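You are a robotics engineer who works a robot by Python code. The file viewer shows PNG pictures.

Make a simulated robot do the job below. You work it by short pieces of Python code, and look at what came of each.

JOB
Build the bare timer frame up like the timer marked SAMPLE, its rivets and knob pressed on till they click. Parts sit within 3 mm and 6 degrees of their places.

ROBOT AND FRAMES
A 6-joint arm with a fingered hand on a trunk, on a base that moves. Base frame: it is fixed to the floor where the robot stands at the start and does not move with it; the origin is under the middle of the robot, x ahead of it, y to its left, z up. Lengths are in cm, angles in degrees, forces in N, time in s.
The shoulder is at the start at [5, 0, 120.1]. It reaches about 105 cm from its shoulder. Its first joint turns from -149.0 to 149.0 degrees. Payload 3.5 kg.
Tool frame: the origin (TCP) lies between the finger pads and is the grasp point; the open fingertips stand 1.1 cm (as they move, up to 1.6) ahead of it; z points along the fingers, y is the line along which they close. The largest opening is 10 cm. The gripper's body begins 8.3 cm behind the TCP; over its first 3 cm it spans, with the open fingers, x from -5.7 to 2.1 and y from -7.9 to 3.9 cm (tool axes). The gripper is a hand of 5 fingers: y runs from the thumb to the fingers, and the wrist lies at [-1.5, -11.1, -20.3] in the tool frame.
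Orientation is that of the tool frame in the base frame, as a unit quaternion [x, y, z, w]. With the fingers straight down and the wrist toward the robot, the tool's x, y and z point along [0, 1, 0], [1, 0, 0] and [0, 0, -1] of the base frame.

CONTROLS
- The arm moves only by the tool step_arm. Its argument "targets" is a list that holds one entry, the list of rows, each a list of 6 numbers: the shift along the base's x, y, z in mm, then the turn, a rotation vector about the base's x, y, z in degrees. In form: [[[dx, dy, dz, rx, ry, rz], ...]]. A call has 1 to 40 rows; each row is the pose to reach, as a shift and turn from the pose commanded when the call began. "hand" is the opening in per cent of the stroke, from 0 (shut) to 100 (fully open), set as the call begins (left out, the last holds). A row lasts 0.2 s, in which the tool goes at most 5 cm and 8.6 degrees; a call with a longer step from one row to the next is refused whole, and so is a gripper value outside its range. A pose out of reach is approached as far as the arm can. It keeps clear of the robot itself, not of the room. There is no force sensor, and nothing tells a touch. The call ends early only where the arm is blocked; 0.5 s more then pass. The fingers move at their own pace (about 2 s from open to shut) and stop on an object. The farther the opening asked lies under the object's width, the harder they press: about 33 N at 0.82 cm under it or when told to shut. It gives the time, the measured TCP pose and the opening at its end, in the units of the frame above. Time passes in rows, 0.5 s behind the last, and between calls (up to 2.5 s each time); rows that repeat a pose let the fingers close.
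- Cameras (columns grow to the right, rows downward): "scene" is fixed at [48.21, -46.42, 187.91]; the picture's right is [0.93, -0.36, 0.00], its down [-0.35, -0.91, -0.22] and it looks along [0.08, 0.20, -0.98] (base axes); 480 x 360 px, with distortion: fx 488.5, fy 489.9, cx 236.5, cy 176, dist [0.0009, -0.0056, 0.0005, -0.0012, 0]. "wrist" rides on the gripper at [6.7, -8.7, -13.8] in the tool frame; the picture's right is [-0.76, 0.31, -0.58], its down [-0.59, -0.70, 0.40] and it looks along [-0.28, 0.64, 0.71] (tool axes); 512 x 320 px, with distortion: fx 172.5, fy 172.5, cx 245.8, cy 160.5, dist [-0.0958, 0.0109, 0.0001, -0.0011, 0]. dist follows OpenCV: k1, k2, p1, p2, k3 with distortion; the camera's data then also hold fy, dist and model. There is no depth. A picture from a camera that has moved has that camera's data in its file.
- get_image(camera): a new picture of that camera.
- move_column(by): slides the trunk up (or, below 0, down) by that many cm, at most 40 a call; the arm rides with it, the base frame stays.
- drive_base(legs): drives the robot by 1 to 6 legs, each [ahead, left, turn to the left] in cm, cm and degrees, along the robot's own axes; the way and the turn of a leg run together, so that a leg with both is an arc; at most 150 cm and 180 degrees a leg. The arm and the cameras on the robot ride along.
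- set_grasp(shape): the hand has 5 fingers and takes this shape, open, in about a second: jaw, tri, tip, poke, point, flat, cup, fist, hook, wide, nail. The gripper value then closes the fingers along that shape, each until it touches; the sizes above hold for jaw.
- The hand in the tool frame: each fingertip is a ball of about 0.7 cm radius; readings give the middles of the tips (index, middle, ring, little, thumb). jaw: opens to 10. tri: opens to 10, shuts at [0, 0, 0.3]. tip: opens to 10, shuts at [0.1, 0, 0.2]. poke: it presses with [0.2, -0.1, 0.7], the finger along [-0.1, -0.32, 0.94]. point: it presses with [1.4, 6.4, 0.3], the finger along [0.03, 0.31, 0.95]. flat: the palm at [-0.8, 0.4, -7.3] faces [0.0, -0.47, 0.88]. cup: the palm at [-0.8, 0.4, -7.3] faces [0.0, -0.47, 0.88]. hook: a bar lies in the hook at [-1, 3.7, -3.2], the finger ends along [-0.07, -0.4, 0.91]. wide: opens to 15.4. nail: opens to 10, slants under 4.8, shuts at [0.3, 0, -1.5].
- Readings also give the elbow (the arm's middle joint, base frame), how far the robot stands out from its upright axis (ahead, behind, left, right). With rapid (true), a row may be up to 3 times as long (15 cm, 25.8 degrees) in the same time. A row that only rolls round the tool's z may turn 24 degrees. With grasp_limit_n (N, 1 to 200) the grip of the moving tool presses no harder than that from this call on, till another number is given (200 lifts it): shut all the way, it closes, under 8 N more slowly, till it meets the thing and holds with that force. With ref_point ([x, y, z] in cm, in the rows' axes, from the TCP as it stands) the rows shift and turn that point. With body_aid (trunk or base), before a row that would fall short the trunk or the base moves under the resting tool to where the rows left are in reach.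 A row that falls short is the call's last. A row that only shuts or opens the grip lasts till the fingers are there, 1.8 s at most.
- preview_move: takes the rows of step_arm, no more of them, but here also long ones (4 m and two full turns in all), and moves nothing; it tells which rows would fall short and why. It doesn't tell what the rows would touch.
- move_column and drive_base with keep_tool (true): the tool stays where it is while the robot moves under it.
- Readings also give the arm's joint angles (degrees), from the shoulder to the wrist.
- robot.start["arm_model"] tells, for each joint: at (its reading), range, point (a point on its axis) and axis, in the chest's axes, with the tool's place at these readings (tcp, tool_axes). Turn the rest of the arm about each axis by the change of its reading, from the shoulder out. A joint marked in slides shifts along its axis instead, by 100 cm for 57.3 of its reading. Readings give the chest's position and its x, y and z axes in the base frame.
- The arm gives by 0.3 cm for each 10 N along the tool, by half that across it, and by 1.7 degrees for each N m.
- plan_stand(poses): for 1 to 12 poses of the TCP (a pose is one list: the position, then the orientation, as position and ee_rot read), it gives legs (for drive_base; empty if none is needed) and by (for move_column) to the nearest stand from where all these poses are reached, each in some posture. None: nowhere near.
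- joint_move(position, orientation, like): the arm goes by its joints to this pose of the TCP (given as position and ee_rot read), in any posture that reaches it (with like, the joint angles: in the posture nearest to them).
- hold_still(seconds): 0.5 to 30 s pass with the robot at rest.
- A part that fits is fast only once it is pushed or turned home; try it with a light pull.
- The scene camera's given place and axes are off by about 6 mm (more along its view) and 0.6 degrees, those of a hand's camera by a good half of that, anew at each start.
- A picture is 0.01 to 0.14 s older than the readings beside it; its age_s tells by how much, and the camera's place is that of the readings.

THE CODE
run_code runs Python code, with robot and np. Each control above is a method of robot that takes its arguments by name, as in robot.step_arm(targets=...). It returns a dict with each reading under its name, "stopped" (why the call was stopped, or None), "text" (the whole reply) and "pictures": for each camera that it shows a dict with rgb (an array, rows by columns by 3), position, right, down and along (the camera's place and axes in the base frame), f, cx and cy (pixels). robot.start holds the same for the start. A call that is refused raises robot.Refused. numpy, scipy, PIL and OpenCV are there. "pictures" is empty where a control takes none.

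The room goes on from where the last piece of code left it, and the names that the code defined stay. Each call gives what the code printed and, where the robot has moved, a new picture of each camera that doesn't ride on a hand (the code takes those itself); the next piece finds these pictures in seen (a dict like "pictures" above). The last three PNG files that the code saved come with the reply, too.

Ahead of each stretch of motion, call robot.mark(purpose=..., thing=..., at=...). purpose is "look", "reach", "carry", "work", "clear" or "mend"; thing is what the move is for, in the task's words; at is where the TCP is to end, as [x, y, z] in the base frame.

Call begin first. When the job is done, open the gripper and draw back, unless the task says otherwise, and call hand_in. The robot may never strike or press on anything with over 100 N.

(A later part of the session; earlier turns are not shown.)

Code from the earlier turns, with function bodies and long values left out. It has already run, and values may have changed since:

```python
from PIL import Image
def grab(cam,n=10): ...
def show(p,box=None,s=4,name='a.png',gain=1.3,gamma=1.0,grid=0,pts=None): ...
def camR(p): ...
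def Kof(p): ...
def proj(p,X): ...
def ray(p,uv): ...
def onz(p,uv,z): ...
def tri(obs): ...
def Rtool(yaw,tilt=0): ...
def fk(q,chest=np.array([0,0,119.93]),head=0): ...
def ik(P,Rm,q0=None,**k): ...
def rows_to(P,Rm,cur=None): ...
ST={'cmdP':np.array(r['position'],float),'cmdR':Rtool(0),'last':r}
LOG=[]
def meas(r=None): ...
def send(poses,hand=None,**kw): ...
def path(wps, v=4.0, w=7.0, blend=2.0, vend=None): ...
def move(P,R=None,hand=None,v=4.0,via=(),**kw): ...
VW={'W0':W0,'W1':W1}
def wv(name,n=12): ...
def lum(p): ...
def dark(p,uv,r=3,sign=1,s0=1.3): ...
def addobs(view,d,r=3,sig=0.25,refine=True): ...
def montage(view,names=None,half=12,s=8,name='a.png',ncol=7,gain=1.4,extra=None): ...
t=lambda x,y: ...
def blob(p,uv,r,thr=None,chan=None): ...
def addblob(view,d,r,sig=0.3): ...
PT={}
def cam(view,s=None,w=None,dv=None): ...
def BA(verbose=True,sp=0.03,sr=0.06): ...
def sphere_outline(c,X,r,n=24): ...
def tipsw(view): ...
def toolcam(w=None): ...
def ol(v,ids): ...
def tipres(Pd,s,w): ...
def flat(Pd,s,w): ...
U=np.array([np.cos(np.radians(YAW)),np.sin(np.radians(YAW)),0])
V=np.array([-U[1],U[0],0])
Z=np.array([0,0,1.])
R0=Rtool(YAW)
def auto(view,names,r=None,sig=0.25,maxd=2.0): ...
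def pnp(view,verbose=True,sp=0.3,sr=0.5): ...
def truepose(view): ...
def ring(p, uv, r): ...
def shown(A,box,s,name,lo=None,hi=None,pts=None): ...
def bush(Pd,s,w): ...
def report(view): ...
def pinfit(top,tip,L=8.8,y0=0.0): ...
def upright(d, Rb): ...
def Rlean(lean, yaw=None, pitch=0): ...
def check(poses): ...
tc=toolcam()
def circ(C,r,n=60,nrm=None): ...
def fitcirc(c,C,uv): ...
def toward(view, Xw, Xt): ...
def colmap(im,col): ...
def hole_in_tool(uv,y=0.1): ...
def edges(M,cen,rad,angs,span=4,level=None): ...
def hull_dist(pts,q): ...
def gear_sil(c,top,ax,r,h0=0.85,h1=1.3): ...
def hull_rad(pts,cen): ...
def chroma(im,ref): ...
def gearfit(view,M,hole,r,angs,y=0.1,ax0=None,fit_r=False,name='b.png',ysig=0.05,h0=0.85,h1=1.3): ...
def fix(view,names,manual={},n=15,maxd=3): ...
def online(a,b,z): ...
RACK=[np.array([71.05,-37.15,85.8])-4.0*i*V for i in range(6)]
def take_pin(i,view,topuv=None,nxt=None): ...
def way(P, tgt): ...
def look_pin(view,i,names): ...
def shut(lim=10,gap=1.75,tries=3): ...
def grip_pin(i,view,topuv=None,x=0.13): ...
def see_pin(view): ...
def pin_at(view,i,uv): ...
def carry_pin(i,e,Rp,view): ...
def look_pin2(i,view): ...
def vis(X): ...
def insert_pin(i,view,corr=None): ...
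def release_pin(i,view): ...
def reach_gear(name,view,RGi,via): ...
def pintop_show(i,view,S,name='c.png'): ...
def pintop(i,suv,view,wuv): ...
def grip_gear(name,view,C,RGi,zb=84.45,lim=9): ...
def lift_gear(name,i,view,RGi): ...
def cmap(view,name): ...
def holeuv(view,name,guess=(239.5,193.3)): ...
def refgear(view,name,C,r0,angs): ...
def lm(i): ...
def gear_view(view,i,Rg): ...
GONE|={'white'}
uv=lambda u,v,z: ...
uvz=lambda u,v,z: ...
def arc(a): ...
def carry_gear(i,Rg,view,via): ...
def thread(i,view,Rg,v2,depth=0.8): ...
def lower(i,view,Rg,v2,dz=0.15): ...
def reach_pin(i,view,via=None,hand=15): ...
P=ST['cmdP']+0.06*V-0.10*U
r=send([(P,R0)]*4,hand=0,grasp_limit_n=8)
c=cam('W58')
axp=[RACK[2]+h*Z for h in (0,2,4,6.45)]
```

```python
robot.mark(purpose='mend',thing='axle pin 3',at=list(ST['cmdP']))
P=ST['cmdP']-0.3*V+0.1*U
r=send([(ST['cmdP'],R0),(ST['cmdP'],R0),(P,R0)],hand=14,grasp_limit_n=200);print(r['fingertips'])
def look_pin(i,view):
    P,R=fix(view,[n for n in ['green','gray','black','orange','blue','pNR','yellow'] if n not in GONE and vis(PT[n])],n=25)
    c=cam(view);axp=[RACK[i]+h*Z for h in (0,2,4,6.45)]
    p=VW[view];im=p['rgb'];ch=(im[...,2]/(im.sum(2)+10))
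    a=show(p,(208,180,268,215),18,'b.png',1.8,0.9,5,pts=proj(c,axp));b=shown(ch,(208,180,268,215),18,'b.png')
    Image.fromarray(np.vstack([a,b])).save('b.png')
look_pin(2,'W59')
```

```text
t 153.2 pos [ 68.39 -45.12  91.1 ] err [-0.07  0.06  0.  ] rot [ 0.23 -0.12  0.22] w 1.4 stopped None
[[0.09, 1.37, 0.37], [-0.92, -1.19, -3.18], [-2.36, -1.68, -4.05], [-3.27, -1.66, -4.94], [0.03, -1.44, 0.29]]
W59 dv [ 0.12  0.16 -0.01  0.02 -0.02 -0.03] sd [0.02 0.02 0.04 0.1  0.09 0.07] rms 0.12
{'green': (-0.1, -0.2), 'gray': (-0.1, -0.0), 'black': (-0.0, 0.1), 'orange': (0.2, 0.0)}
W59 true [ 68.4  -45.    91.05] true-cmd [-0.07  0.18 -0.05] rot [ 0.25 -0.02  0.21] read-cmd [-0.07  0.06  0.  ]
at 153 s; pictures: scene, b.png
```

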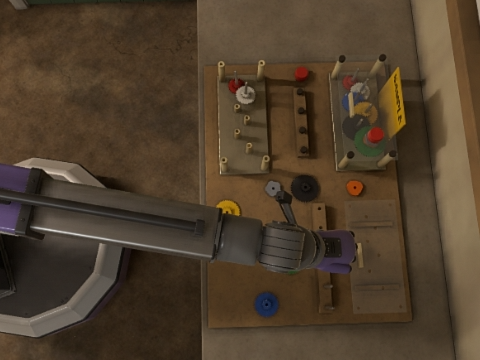

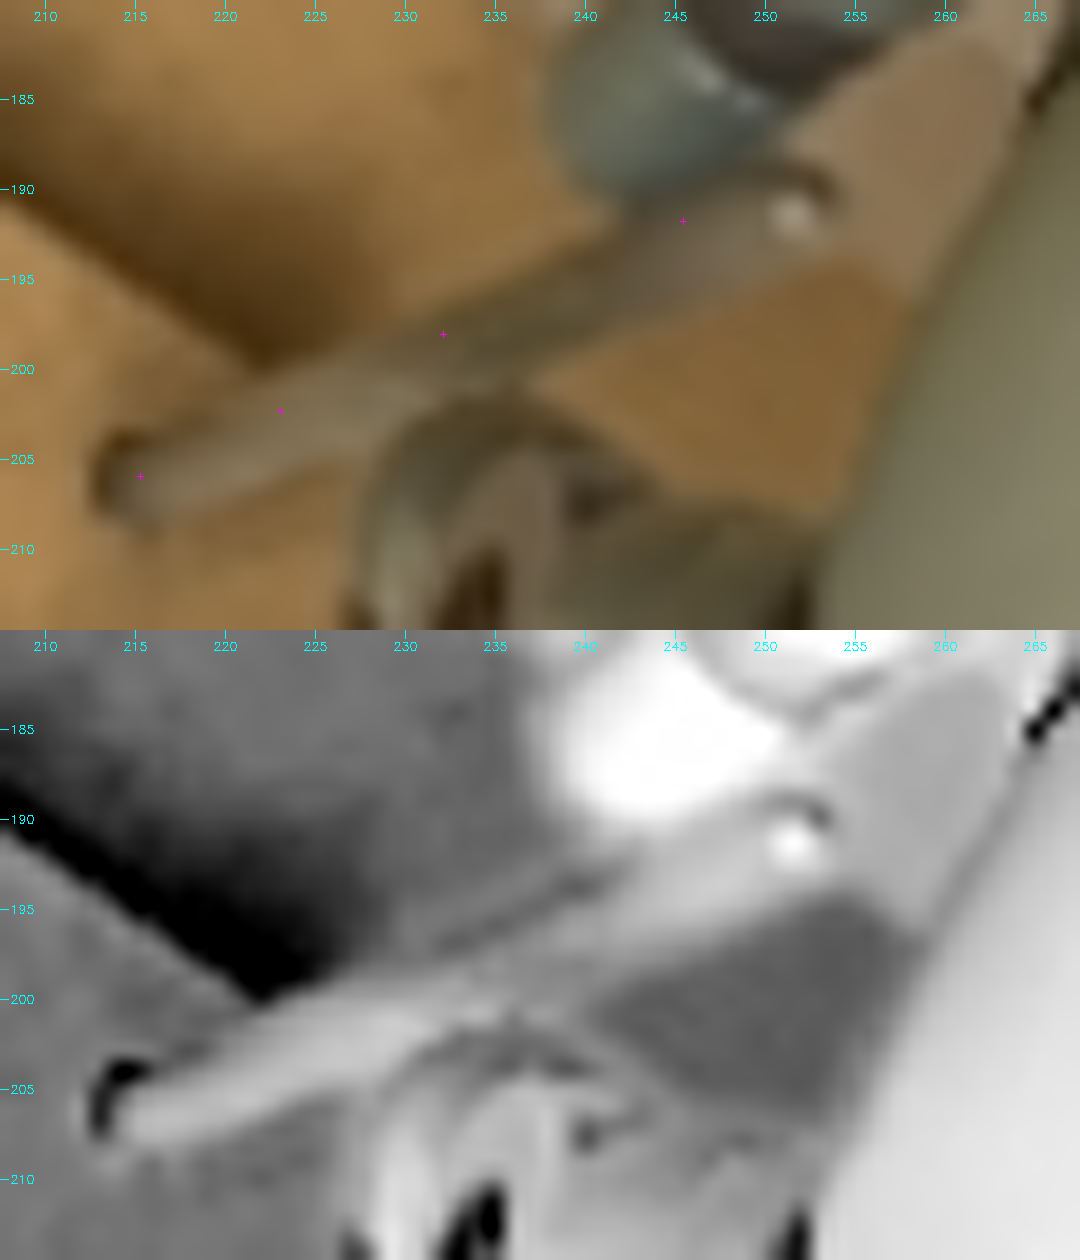

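```python
top=pin_at('W59',2,(250.9,191.6))
for k in (4,27,31,34,37,41,70):
    print(k,LOG[k][2]['text'][:400].replace('\n',' '));print()
```

```text
W59 lean [ 0.36 -0.53] top [-0.24  0.24 -1.23] at pinch [-0.12  0.16  0.28]
4 time_s: 13.9 position: [70.95, -37.73, 91.42] ee_rot: [0.815, 0.58, -0.001, -0.001] grip_width: 0.29 shape: tip fingertips: [[0.12, 0.9, 0.22], [-0.87, -1.22, -3.47], [-2.34, -1.82, -4.63], [-3.11, -1.71, -5.55], [0.11, -0.73, 0.34]] joint angles: [23.9, 83.3, 0.0, 13.3, 3.9, -46.6, -6.4] elbow: [50.79, -31.35, 112.57] joints allow a turn about the tool's z of: [90.0, -70.0] trunk travel left (dow

27 time_s: 54.6 position: [69.75, -41.15, 91.66] ee_rot: [0.815, 0.58, 0.0, -0.002] grip_width: 0.97 shape: tip fingertips: [[0.15, 1.58, 0.29], [-0.88, -1.06, -3.34], [-2.3, -1.71, -4.19], [-3.29, -1.62, -5.05], [0.16, -0.61, 0.35]] joint angles: [26.8, 83.5, 0.0, 13.4, 6.4, -47.1, -10.4] elbow: [50.03, -34.58, 113.02] joints allow a turn about the tool's z of: [90.0, -70.0] trunk travel left (down,

31 time_s: 65.0 position: [69.7, -41.5, 91.52] ee_rot: [0.816, 0.578, 0.001, -0.001] grip_width: 0.54 shape: tip fingertips: [[0.09, 1.17, 0.22], [-0.91, -1.19, -3.75], [-2.26, -1.95, -4.97], [-3.19, -1.76, -5.81], [0.12, -0.47, 0.3]] joint angles: [27.0, 83.4, 0.0, 13.5, 6.5, -46.8, -10.6] elbow: [49.37, -34.73, 112.92] joints allow a turn about the tool's z of: [90.0, -60.0] trunk travel left (down

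34 time_s: 72.4 position: [69.77, -41.65, 91.28] ee_rot: [0.816, 0.578, 0.001, -0.001] grip_width: 1.32 shape: tip fingertips: [[0.12, 1.06, 0.16], [-0.87, -0.98, -3.59], [-2.34, -1.92, -5.03], [-3.07, -1.82, -5.99], [0.21, -0.01, 0.07]] joint angles: [27.1, 83.3, 0.0, 13.6, 6.6, -46.7, -10.8] elbow: [49.74, -35.05, 112.76] joints allow a turn about the tool's z of: [90.0, -60.0] trunk travel left (d

37 time_s: 78.8 position: [70.08, -40.81, 91.15] ee_rot: [0.816, 0.578, 0.001, -0.001] grip_width: 1.06 shape: tip fingertips: [[0.12, 1.45, 0.32], [-0.87, -1.29, -3.19], [-2.42, -1.65, -3.97], [-3.31, -1.61, -4.89], [0.1, -0.95, 0.31]] joint angles: [26.4, 83.2, 0.0, 13.5, 6.0, -46.6, -9.8] elbow: [50.0, -34.19, 112.89] joints allow a turn about the tool's z of: [90.0, -70.0] trunk travel left (down

41 time_s: 84.1 position: [70.13, -40.74, 91.16] ee_rot: [0.816, 0.578, 0.001, -0.001] grip_width: 0.42 shape: tip fingertips: [[0.23, 0.72, 0.22], [-0.86, -1.46, -3.65], [-2.25, -1.95, -4.7], [-3.11, -1.74, -5.67], [-0.05, -0.9, 0.26]] joint angles: [26.3, 83.2, 0.0, 13.6, 5.9, -46.6, -9.7] elbow: [50.23, -33.93, 112.99] joints allow a turn about the tool's z of: [90.0, -60.0] trunk travel left (dow

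70 time_s: 151.7 position: [68.45, -44.83, 91.06] ee_rot: [0.816, 0.579, 0.002, -0.001] grip_width: 1.0 shape: tip fingertips: [[0.24, 0.92, 0.21], [-0.91, -1.08, -3.43], [-2.27, -1.91, -4.86], [-3.2, -1.73, -5.7], [0.34, -0.11, 0.27]] joint angles: [29.9, 83.2, 0.0, 13.8, 9.0, -47.0, -14.4] elbow: [48.81, -37.7, 113.07] joints allow a turn about the tool's z of: [90.0, -60.0] trunk travel left (down
at 153 s; pictures: none, as the robot has not moved
```

```python
P=ST['cmdP']-0.23*V+0.22*U
send([(P,R0)])
look_pin(2,'W60')
Pt,Rt=truepose('W60');print('pred',online(Rt.T@(top-Pt),Rt.T@(RACK[2]-Pt),0.28),proj(cam('W60'),top))
```

```text
t 153.9 pos [ 68.65 -45.38  91.16] err [0.05 0.09 0.06] rot [ 0.23 -0.12  0.22] w 1.4 stopped None
W60 dv [ 0.01 -0.01  0.01  0.03 -0.02  0.01] sd [0.03 0.02 0.04 0.1  0.09 0.07] rms 0.35
{'green': (-0.3, -0.3), 'gray': (-0.3, 0.4), 'black': (0.7, -0.1), 'orange': (0.1, -0.1)}
W60 true [ 68.5  -45.36  91.  ] true-cmd [-0.1   0.11 -0.1 ] rot [ 0.34 -0.03  0.29] read-cmd [0.05 0.09 0.06]
pred [ 0.19 -0.06  0.28] [[248.07 191.58]]
at 154 s; pictures: scene, b.png
```

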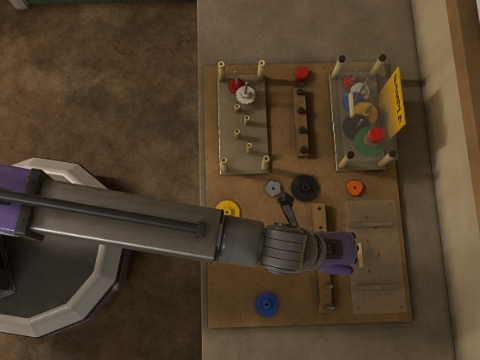

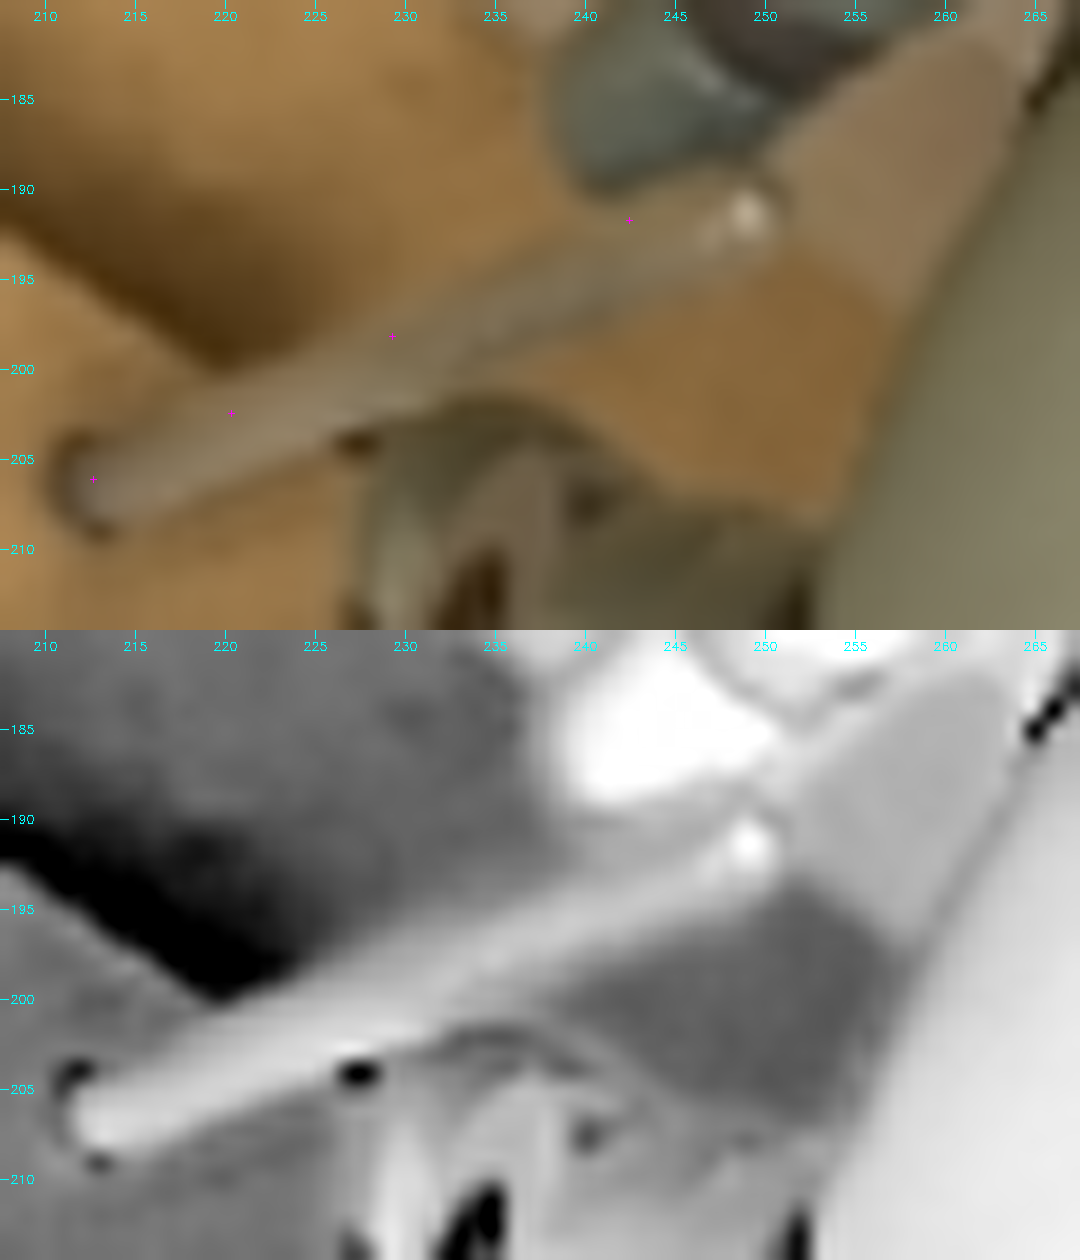

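```python
P=ST['cmdP']+0.07*V
send([(P,R0)])
look_pin(2,'W61')
Pt,Rt=truepose('W61');print('pred',online(Rt.T@(top-Pt),Rt.T@(RACK[2]-Pt),0.28),proj(cam('W61'),top))
```

```text
t 154.4 pos [ 68.59 -45.16  90.95] err [-0.03  0.24 -0.15] rot [ 0.23 -0.12  0.22] w 1.4 stopped None
W61 dv [ 0.02 -0.03  0.03  0.01  0.01 -0.05] sd [0.02 0.02 0.04 0.1  0.09 0.07] rms 0.15
{'green': (-0.0, -0.1), 'gray': (-0.1, 0.1), 'black': (0.0, -0.1), 'orange': (0.3, 0.2)}
W61 true [ 68.54 -45.27  91.  ] true-cmd [-0.08  0.13 -0.1 ] rot [ 0.3  -0.03  0.27] read-cmd [-0.03  0.24 -0.15]
pred [ 0.09 -0.07  0.28] [[248.85 192.2 ]]
at 154 s; pictures: scene, b.png
```

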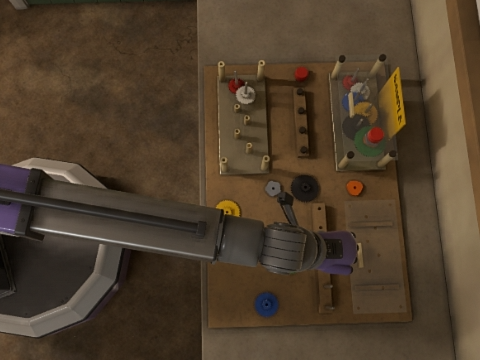

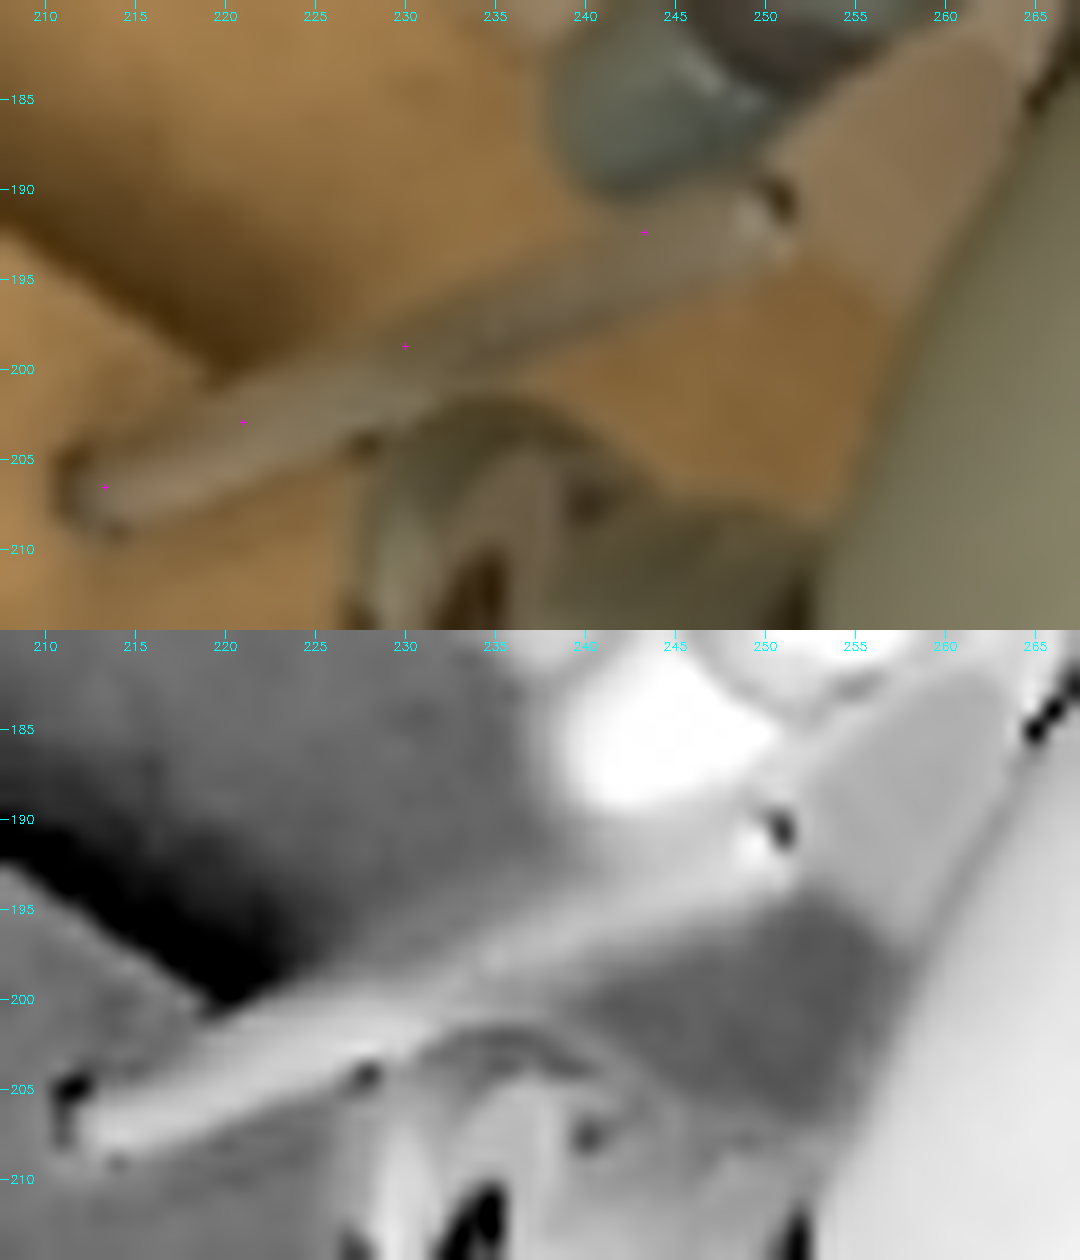

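```python
P=ST['cmdP']
r=send([(P,R0)]*3,hand=0,grasp_limit_n=7);print(r['fingertips'])
look_pin(2,'W62')
```

```text
t 157.0 pos [ 68.59 -45.14  90.97] err [-0.03  0.26 -0.13] rot [ 0.23 -0.12  0.22] w 0.04 stopped None
[[0.1, 1.08, 0.13], [-0.91, -1.19, -3.64], [-2.35, -1.93, -5.09], [-3.21, -1.67, -5.83], [0.07, -0.58, 0.24]]
W62 dv [ 0.02 -0.    0.02  0.02  0.   -0.04] sd [0.02 0.02 0.04 0.1  0.09 0.07] rms 0.15
{'green': (-0.1, -0.2), 'gray': (-0.1, 0.2), 'black': (0.1, -0.2), 'orange': (0.2, 0.1)}
W62 true [ 68.54 -45.22  91.01] true-cmd [-0.08  0.18 -0.09] rot [ 0.31 -0.04  0.29] read-cmd [-0.03  0.26 -0.13]
at 157 s; pictures: scene, b.png
```

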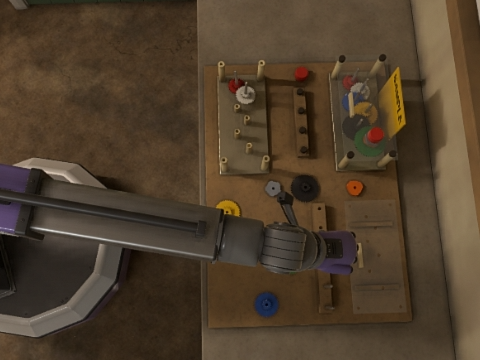

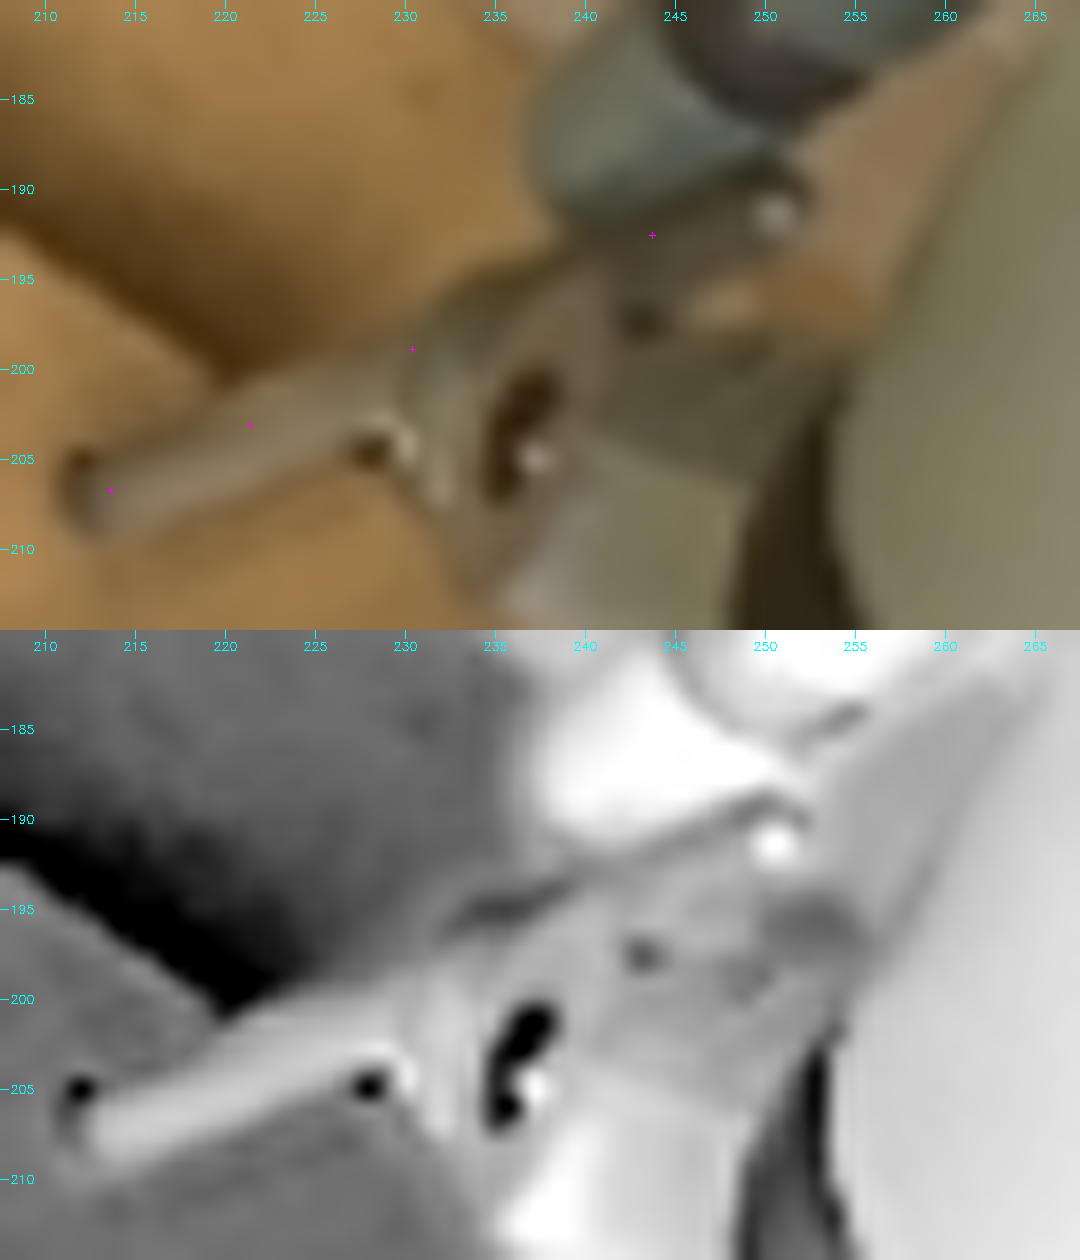

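```python
top=pin_at('W62',2,(249.7,191.7))
P=ST['cmdP']-0.3*U
r=send([(P+0.1*U,R0),(P,R0)]);print(r['fingertips'])
look_pin(2,'W63')
```

```text
W62 lean [ 0.45 -0.55] top [-0.1   0.12 -1.26] at pinch [0.02 0.02 0.28]
t 157.7 pos [ 68.38 -45.12  91.2 ] err [0.04 0.18 0.1 ] rot [ 0.23 -0.12  0.22] w 0.03 stopped None
[[0.17, 1.06, 0.34], [-0.94, -1.3, -3.91], [-2.27, -1.9, -4.89], [-3.17, -1.65, -5.83], [-0.04, -0.6, 0.43]]
W63 dv [-0.03  0.05 -0.06  0.01  0.03 -0.06] sd [0.02 0.02 0.04 0.1  0.09 0.07] rms 0.2
{'green': (-0.1, -0.1), 'gray': (-0.3, -0.2), 'black': (0.4, 0.2), 'orange': (0.0, 0.1)}
W63 true [ 68.3  -45.1   91.03] true-cmd [-0.03  0.2  -0.07] rot [ 0.25 -0.04  0.22] read-cmd [0.04 0.18 0.1 ]
at 158 s; pictures: scene, b.png
```

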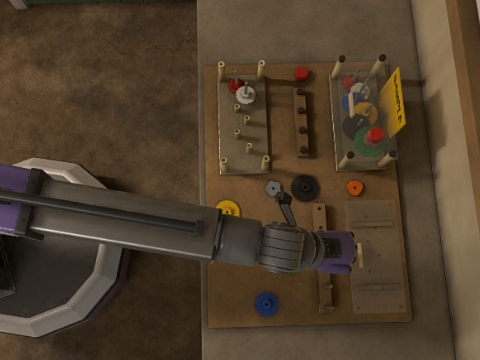

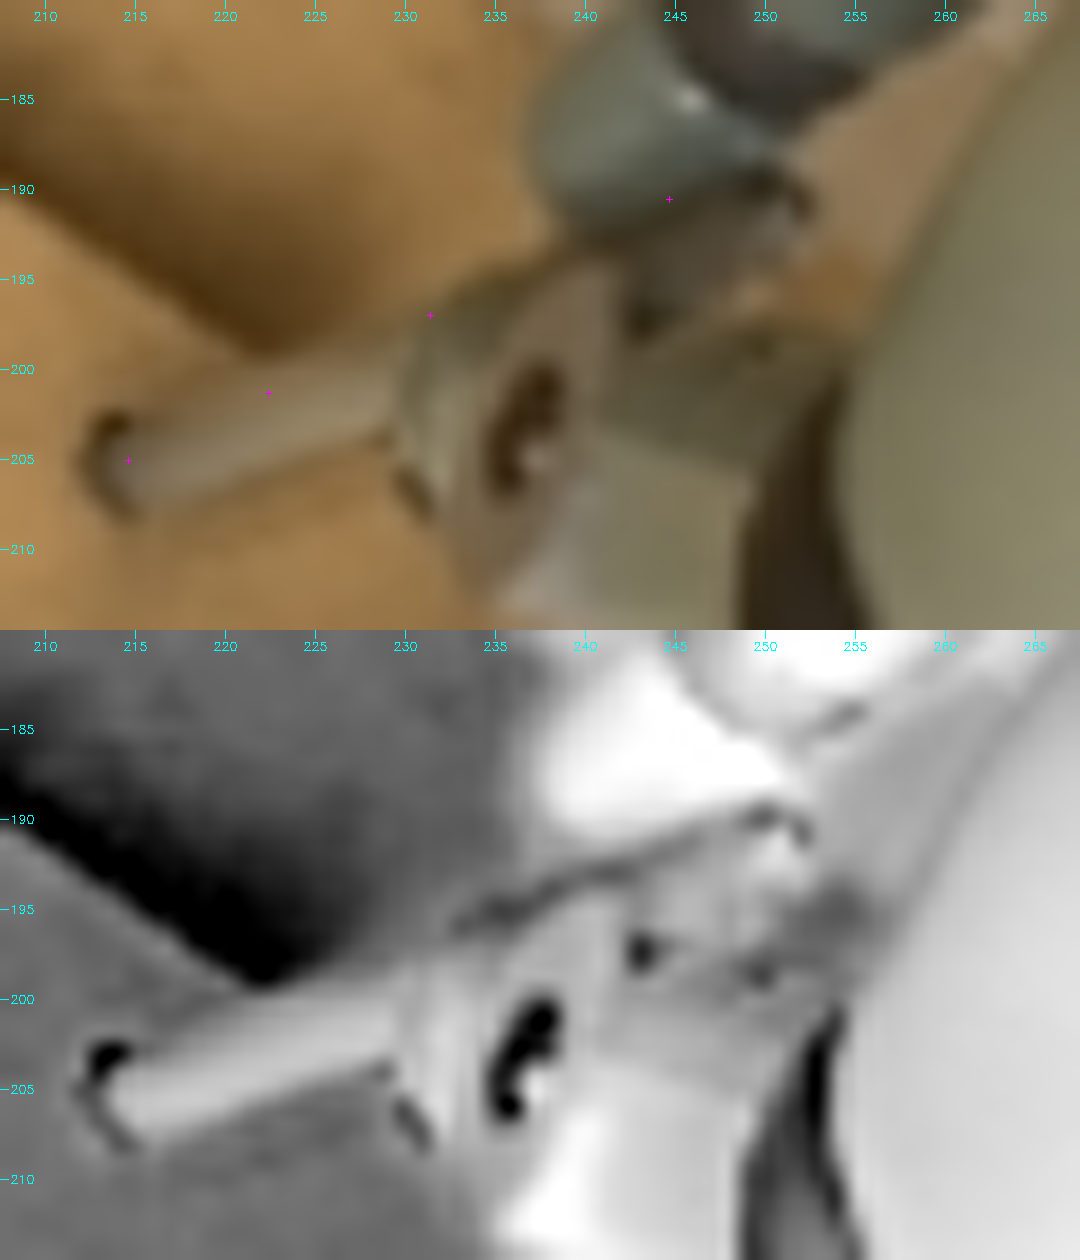

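```python
top=pin_at('W63',2,(249.7,191.7));d=(top-RACK[2]);d/=d[2]
b=PT['b3'];robot.mark(purpose='carry',thing='axle pin 3',at=[b[0],b[1],92.0])
P=ST['cmdP']
r=send([(P+d*h,R0) for h in (0.4,1.1,2.0,3.0,4.2,5.2,5.8)]);print(r['fingertips'])
see_pin('W64')
```

```text
W63 lean [ 0.21 -0.53] top [-0.11  0.14 -1.24] at pinch [0.01 0.1  0.28]
t 159.6 pos [ 68.27 -45.58  97.07] err [-0.09  0.23  0.17] rot [ 0.23 -0.12  0.12] w 0.0 stopped None
[[0.15, 0.59, 0.1], [-0.83, -1.23, -4.29], [-2.33, -1.87, -5.49], [-3.21, -1.69, -6.25], [0.2, -0.28, 0.31]]
at 160 s; pictures: scene, b.png
```

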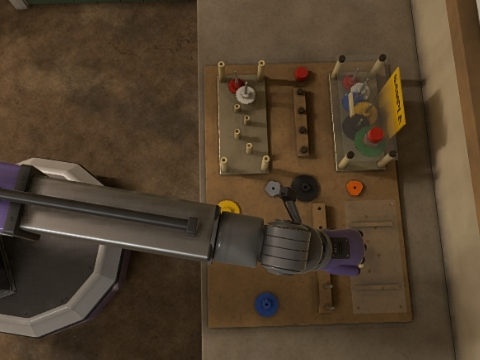

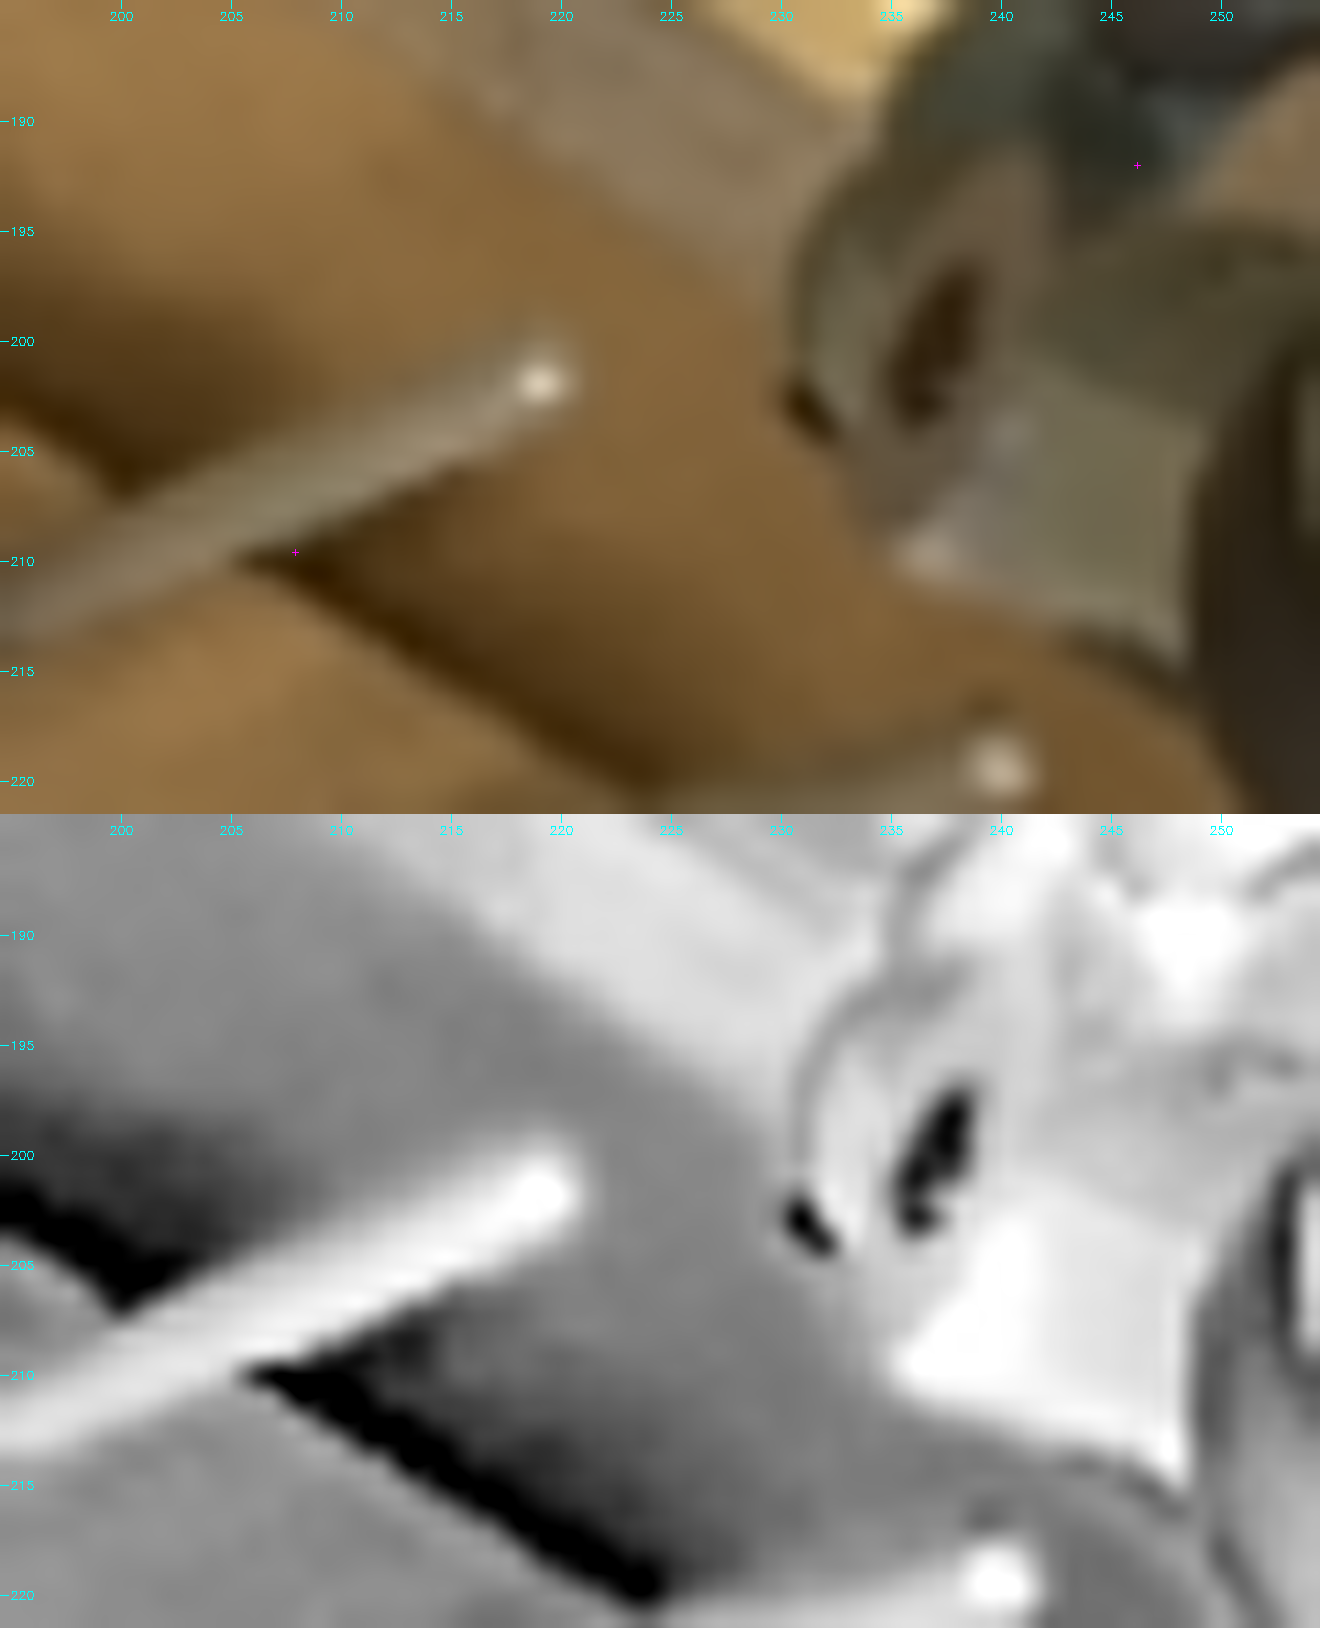

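```python
fix('W64',['green','gray','black','orange','blue','pNR','yellow'],n=20)
top=pin_at('W64',2,(218.5,202.0));top4=pin_at('W64',3,(239.3,219.5))
c=cam('W64')
show(VW['W64'],(180,170,280,250),10,'b.png',1.7,0.9,5,pts=proj(c,[RACK[2],RACK[3],top,top4]))
print([ (k,v) for k,v in robot.start.items() if k not in('pictures','text','arm_model')])
```

```text
W64 dv [-0.05  0.03 -0.02  0.01  0.01 -0.03] sd [0.03 0.03 0.06 0.1  0.1  0.08] rms 0.12
{'green': (-0.1, -0.1), 'gray': (-0.1, -0.0), 'black': (-0.1, 0.1), 'orange': (0.2, 0.1)}
W64 true [ 68.22 -45.56  97.03] true-cmd [-0.14  0.25  0.13] rot [ 0.21 -0.05  0.24] read-cmd [-0.09  0.23  0.17]
W64 lean [ 0.46 -0.58] top [0.27 0.33 4.77] at pinch [-0.12  0.65  0.28]
W64 lean [-0.01 -0.06] top [-3.2  -0.16  4.75] at pinch [-3.23 -0.17  0.28]
[('stopped', None), ('time_s', 0.0), ('position', [22.91, -57.19, 103.69]), ('ee_rot', [0.707, 0.707, 0.0, 0.0]), ('grip_width', 10.0), ('shape', 'jaw'), ('fingertips', [[0.59, 5.5, -0.06], [-1.06, 5.76, 0.39], [-2.81, 5.62, -0.05], [-4.35, 5.32, -2.1], [0.02, -5.8, 0.31]]), ('joint angles', [83.3, 93.8, 0.0, 6.4, 36.7, -89.0, -82.4]), ('elbow', [10.62, -48.77, 123.57]), ('trunk travel left (down, up)', [-69.6, 1.4]), ('robot x, y, heading', [-0.09, -0.04, 0.1]), ('stands out', [31.0, 31.0, 31.0, 63.4]), ('chest position', [-0.06, -0.09, 119.93]), ('chest axes', [[1.0, 0.0, 0.0004], [0.0, 1.0, 0.0007], [-0.0004, -0.0007, 1.0]])]
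at 160 s; pictures: b.png
```

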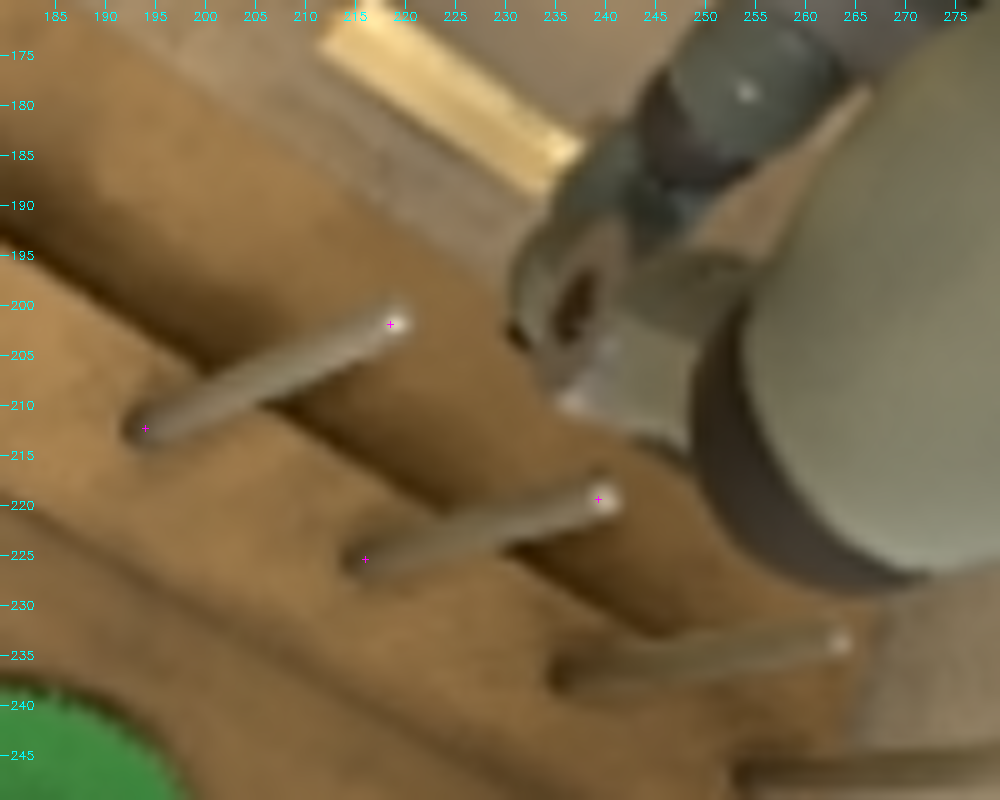

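```python
def reach_pin_jaw(k,view,via=None,hand=15,shape=False,z=90.9,pin=None):
    X=RACK[k]*[1,1,0]+[0,0,z] if pin is None else online(RACK[k],pin,z-0.3)*[1,1,0]+[0,0,z]
    g=X+0.25*V-0.12*U-np.array([-0.1,0.16,0])
    robot.mark(purpose='reach',thing='axle pin',at=list(g))
    if shape: ST['last']=robot.set_grasp(shape='jaw')
    via=(via or [])+[(g+4.6*Z+2.0*V,R0),(g+3.2*Z,R0)]
    move(g,R0,via=via,hand=hand,v=3.0,grasp_limit_n=200);print(ST['last']['fingertips'])
    look_pin(k,view)
    P,R=truepose(view);print('pin in tool',R.T@(X*[1,1,0]+[0,0,P[2]-0.28]-P))
check([(RACK[5]+5*Z,R0)])
reach_pin_jaw(5,'W65',shape=True)
```

```text
[ 64.37 -56.    90.8 ] [ 38.86  83.18   0.    15.55  15.4  -48.82 -25.93] 0.0
t 162.5 pos [ 64.32 -55.86  90.78] err [-0.12  0.03 -0.12] rot [ 0.23 -0.12  0.22] w 1.7 stopped None
[[0.58, 1.39, 0.31], [-1.09, 1.42, 0.33], [-2.69, 1.51, -0.01], [-4.28, 1.72, -1.13], [0.02, -1.69, 0.32]]
W65 dv [ 0.07  0.15  0.02  0.02 -0.    0.  ] sd [0.03 0.03 0.06 0.1  0.1  0.07] rms 0.06
{'green': (-0.0, -0.1), 'orange': (-0.1, 0.0)}
W65 true [ 64.32 -55.71  90.84] true-cmd [-0.12  0.18 -0.06] rot [ 0.21 -0.15  0.22] read-cmd [-0.12  0.03 -0.12]
pin in tool [-0.26  0.14  0.28]
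at 162 s; pictures: scene, b.png
```

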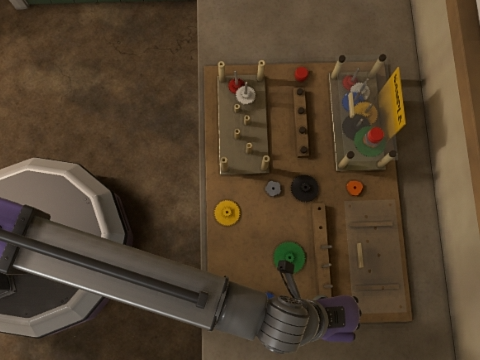

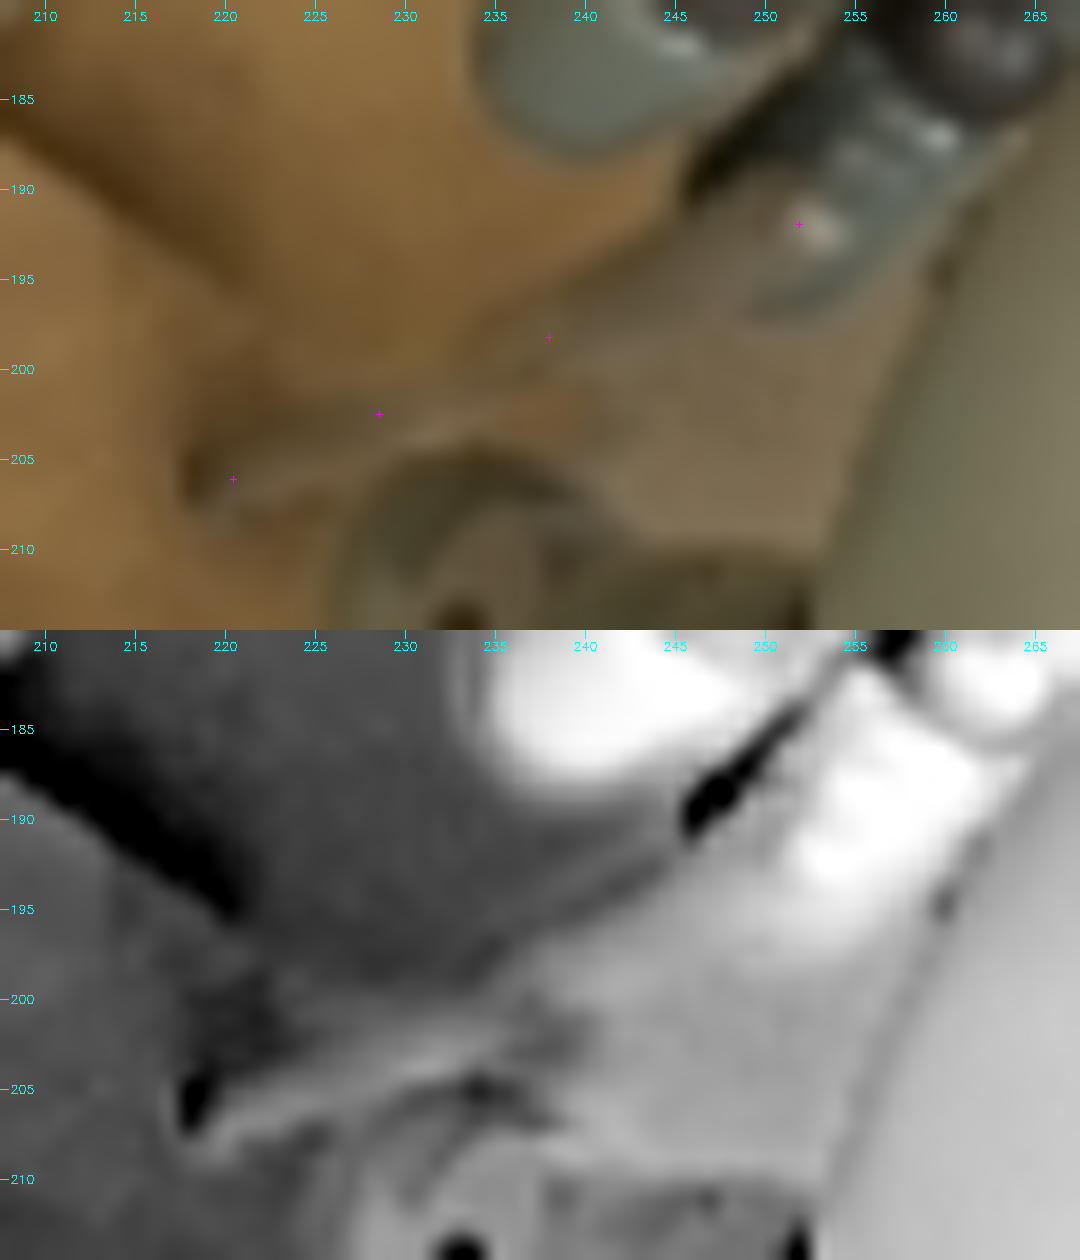

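```python
P=ST['cmdP']
r=send([(P,R0)]*3,hand=0,grasp_limit_n=5);print(r['fingertips'])
look_pin(5,'W66')
```

```text
t 164.4 pos [ 64.32 -55.86  90.78] err [-0.12  0.03 -0.12] rot [ 0.23 -0.12  0.22] w 0.0 stopped None
[[0.51, 0.95, 0.39], [-1.12, 0.35, 0.26], [-2.77, 0.1, 0.05], [-4.4, 0.28, -1.3], [0.04, -0.29, 0.25]]
W66 dv [ 0.05  0.12 -0.03 -0.    0.01 -0.02] sd [0.03 0.03 0.06 0.1  0.1  0.07] rms 0.08
{'green': (-0.1, -0.1), 'orange': (0.0, 0.1)}
W66 true [ 64.3  -55.74  90.8 ] true-cmd [-0.14  0.14 -0.1 ] rot [ 0.18 -0.13  0.19] read-cmd [-0.12  0.03 -0.12]
at 164 s; pictures: scene, b.png
```

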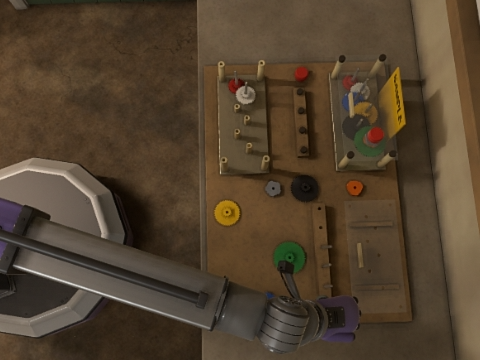

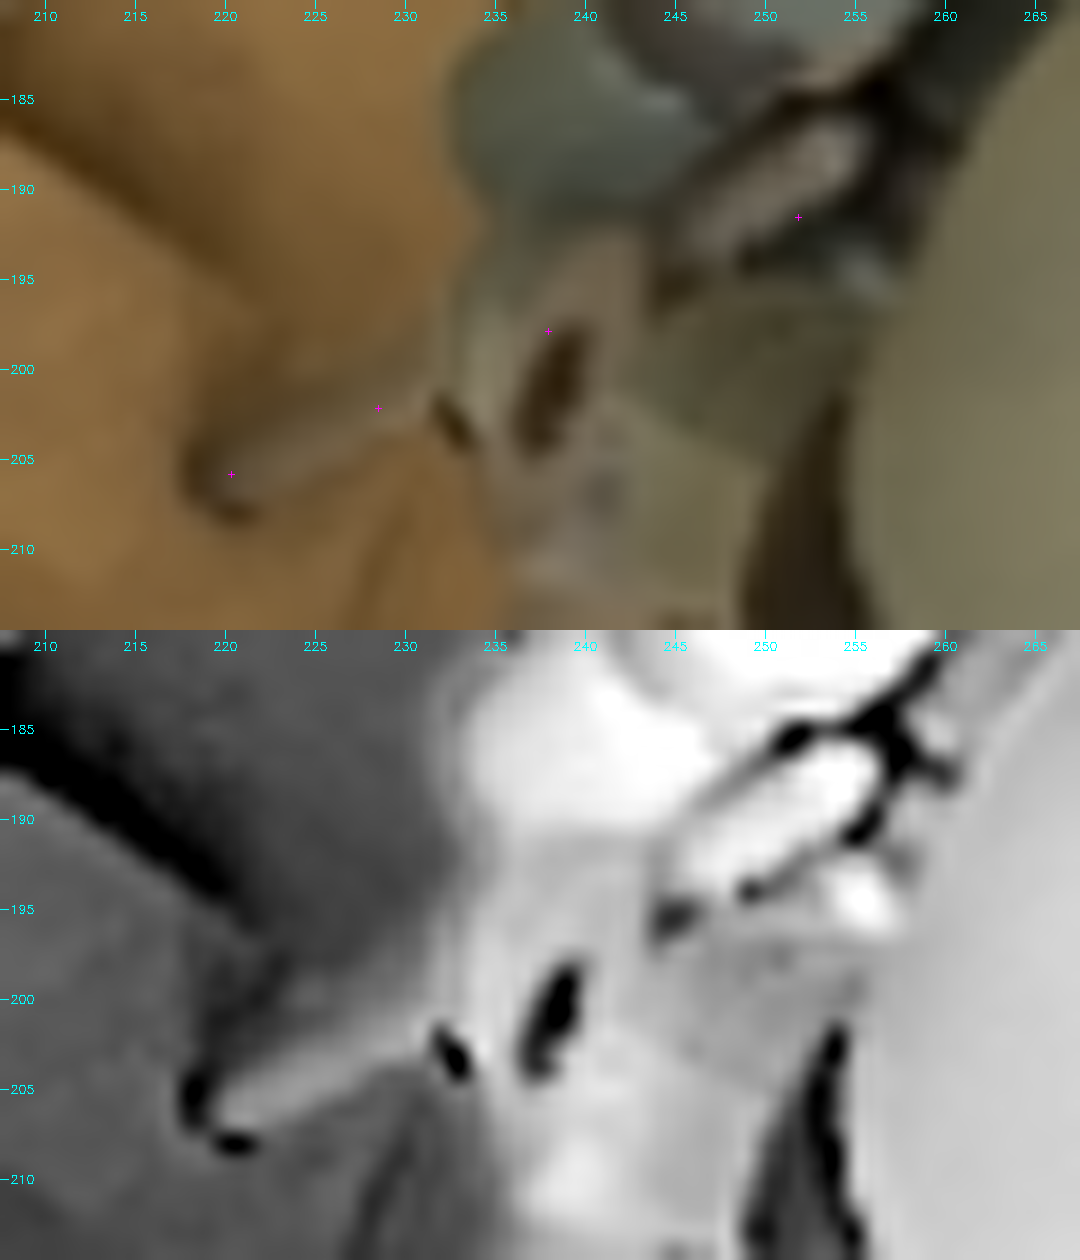

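```python
top=pin_at('W66',5,(253.8,188.0))
b=PT['b3'];robot.mark(purpose='carry',thing='axle pin 3',at=[b[0],b[1],92.0])
P=ST['cmdP']
r=send([(P+Z*h+U*u,R0) for h,u in ((0.4,-0.05),(1.1,-0.05),(2.0,0),(3.0,0.05),(4.2,0.1),(5.2,0.1),(5.8,0.1))]);print(r['fingertips'])
def see_pin(view,box=(200,180,265,218)):
    p=wv(view,25);im=p['rgb'];ch=(im[...,2]/(im.sum(2)+10))
    pts=np.r_[proj(tc,[(-0.3,0.55,z) for z in (-1.4,7.35)])]
    a=show(p,box,17,'b.png',1.7,0.9,5,pts=pts);b=shown(ch,box,17,'b.png')
    Image.fromarray(np.vstack([a,b])).save('b.png')
see_pin('W67')
```

```text
W66 lean [ 0.46 -0.06] top [-0.28  0.61 -1.47] at pinch [-0.27  0.49  0.28]
t 166.4 pos [ 64.55 -55.95  96.86] err [ 0.01 -0.03  0.16] rot [ 0.23 -0.12  0.22] w 0.0 stopped None
[[0.58, 0.82, 0.2], [-0.95, 0.27, 0.4], [-2.67, 0.38, -0.03], [-4.29, 0.55, -1.24], [0.16, 0.03, 0.18]]
at 167 s; pictures: scene, b.png
```

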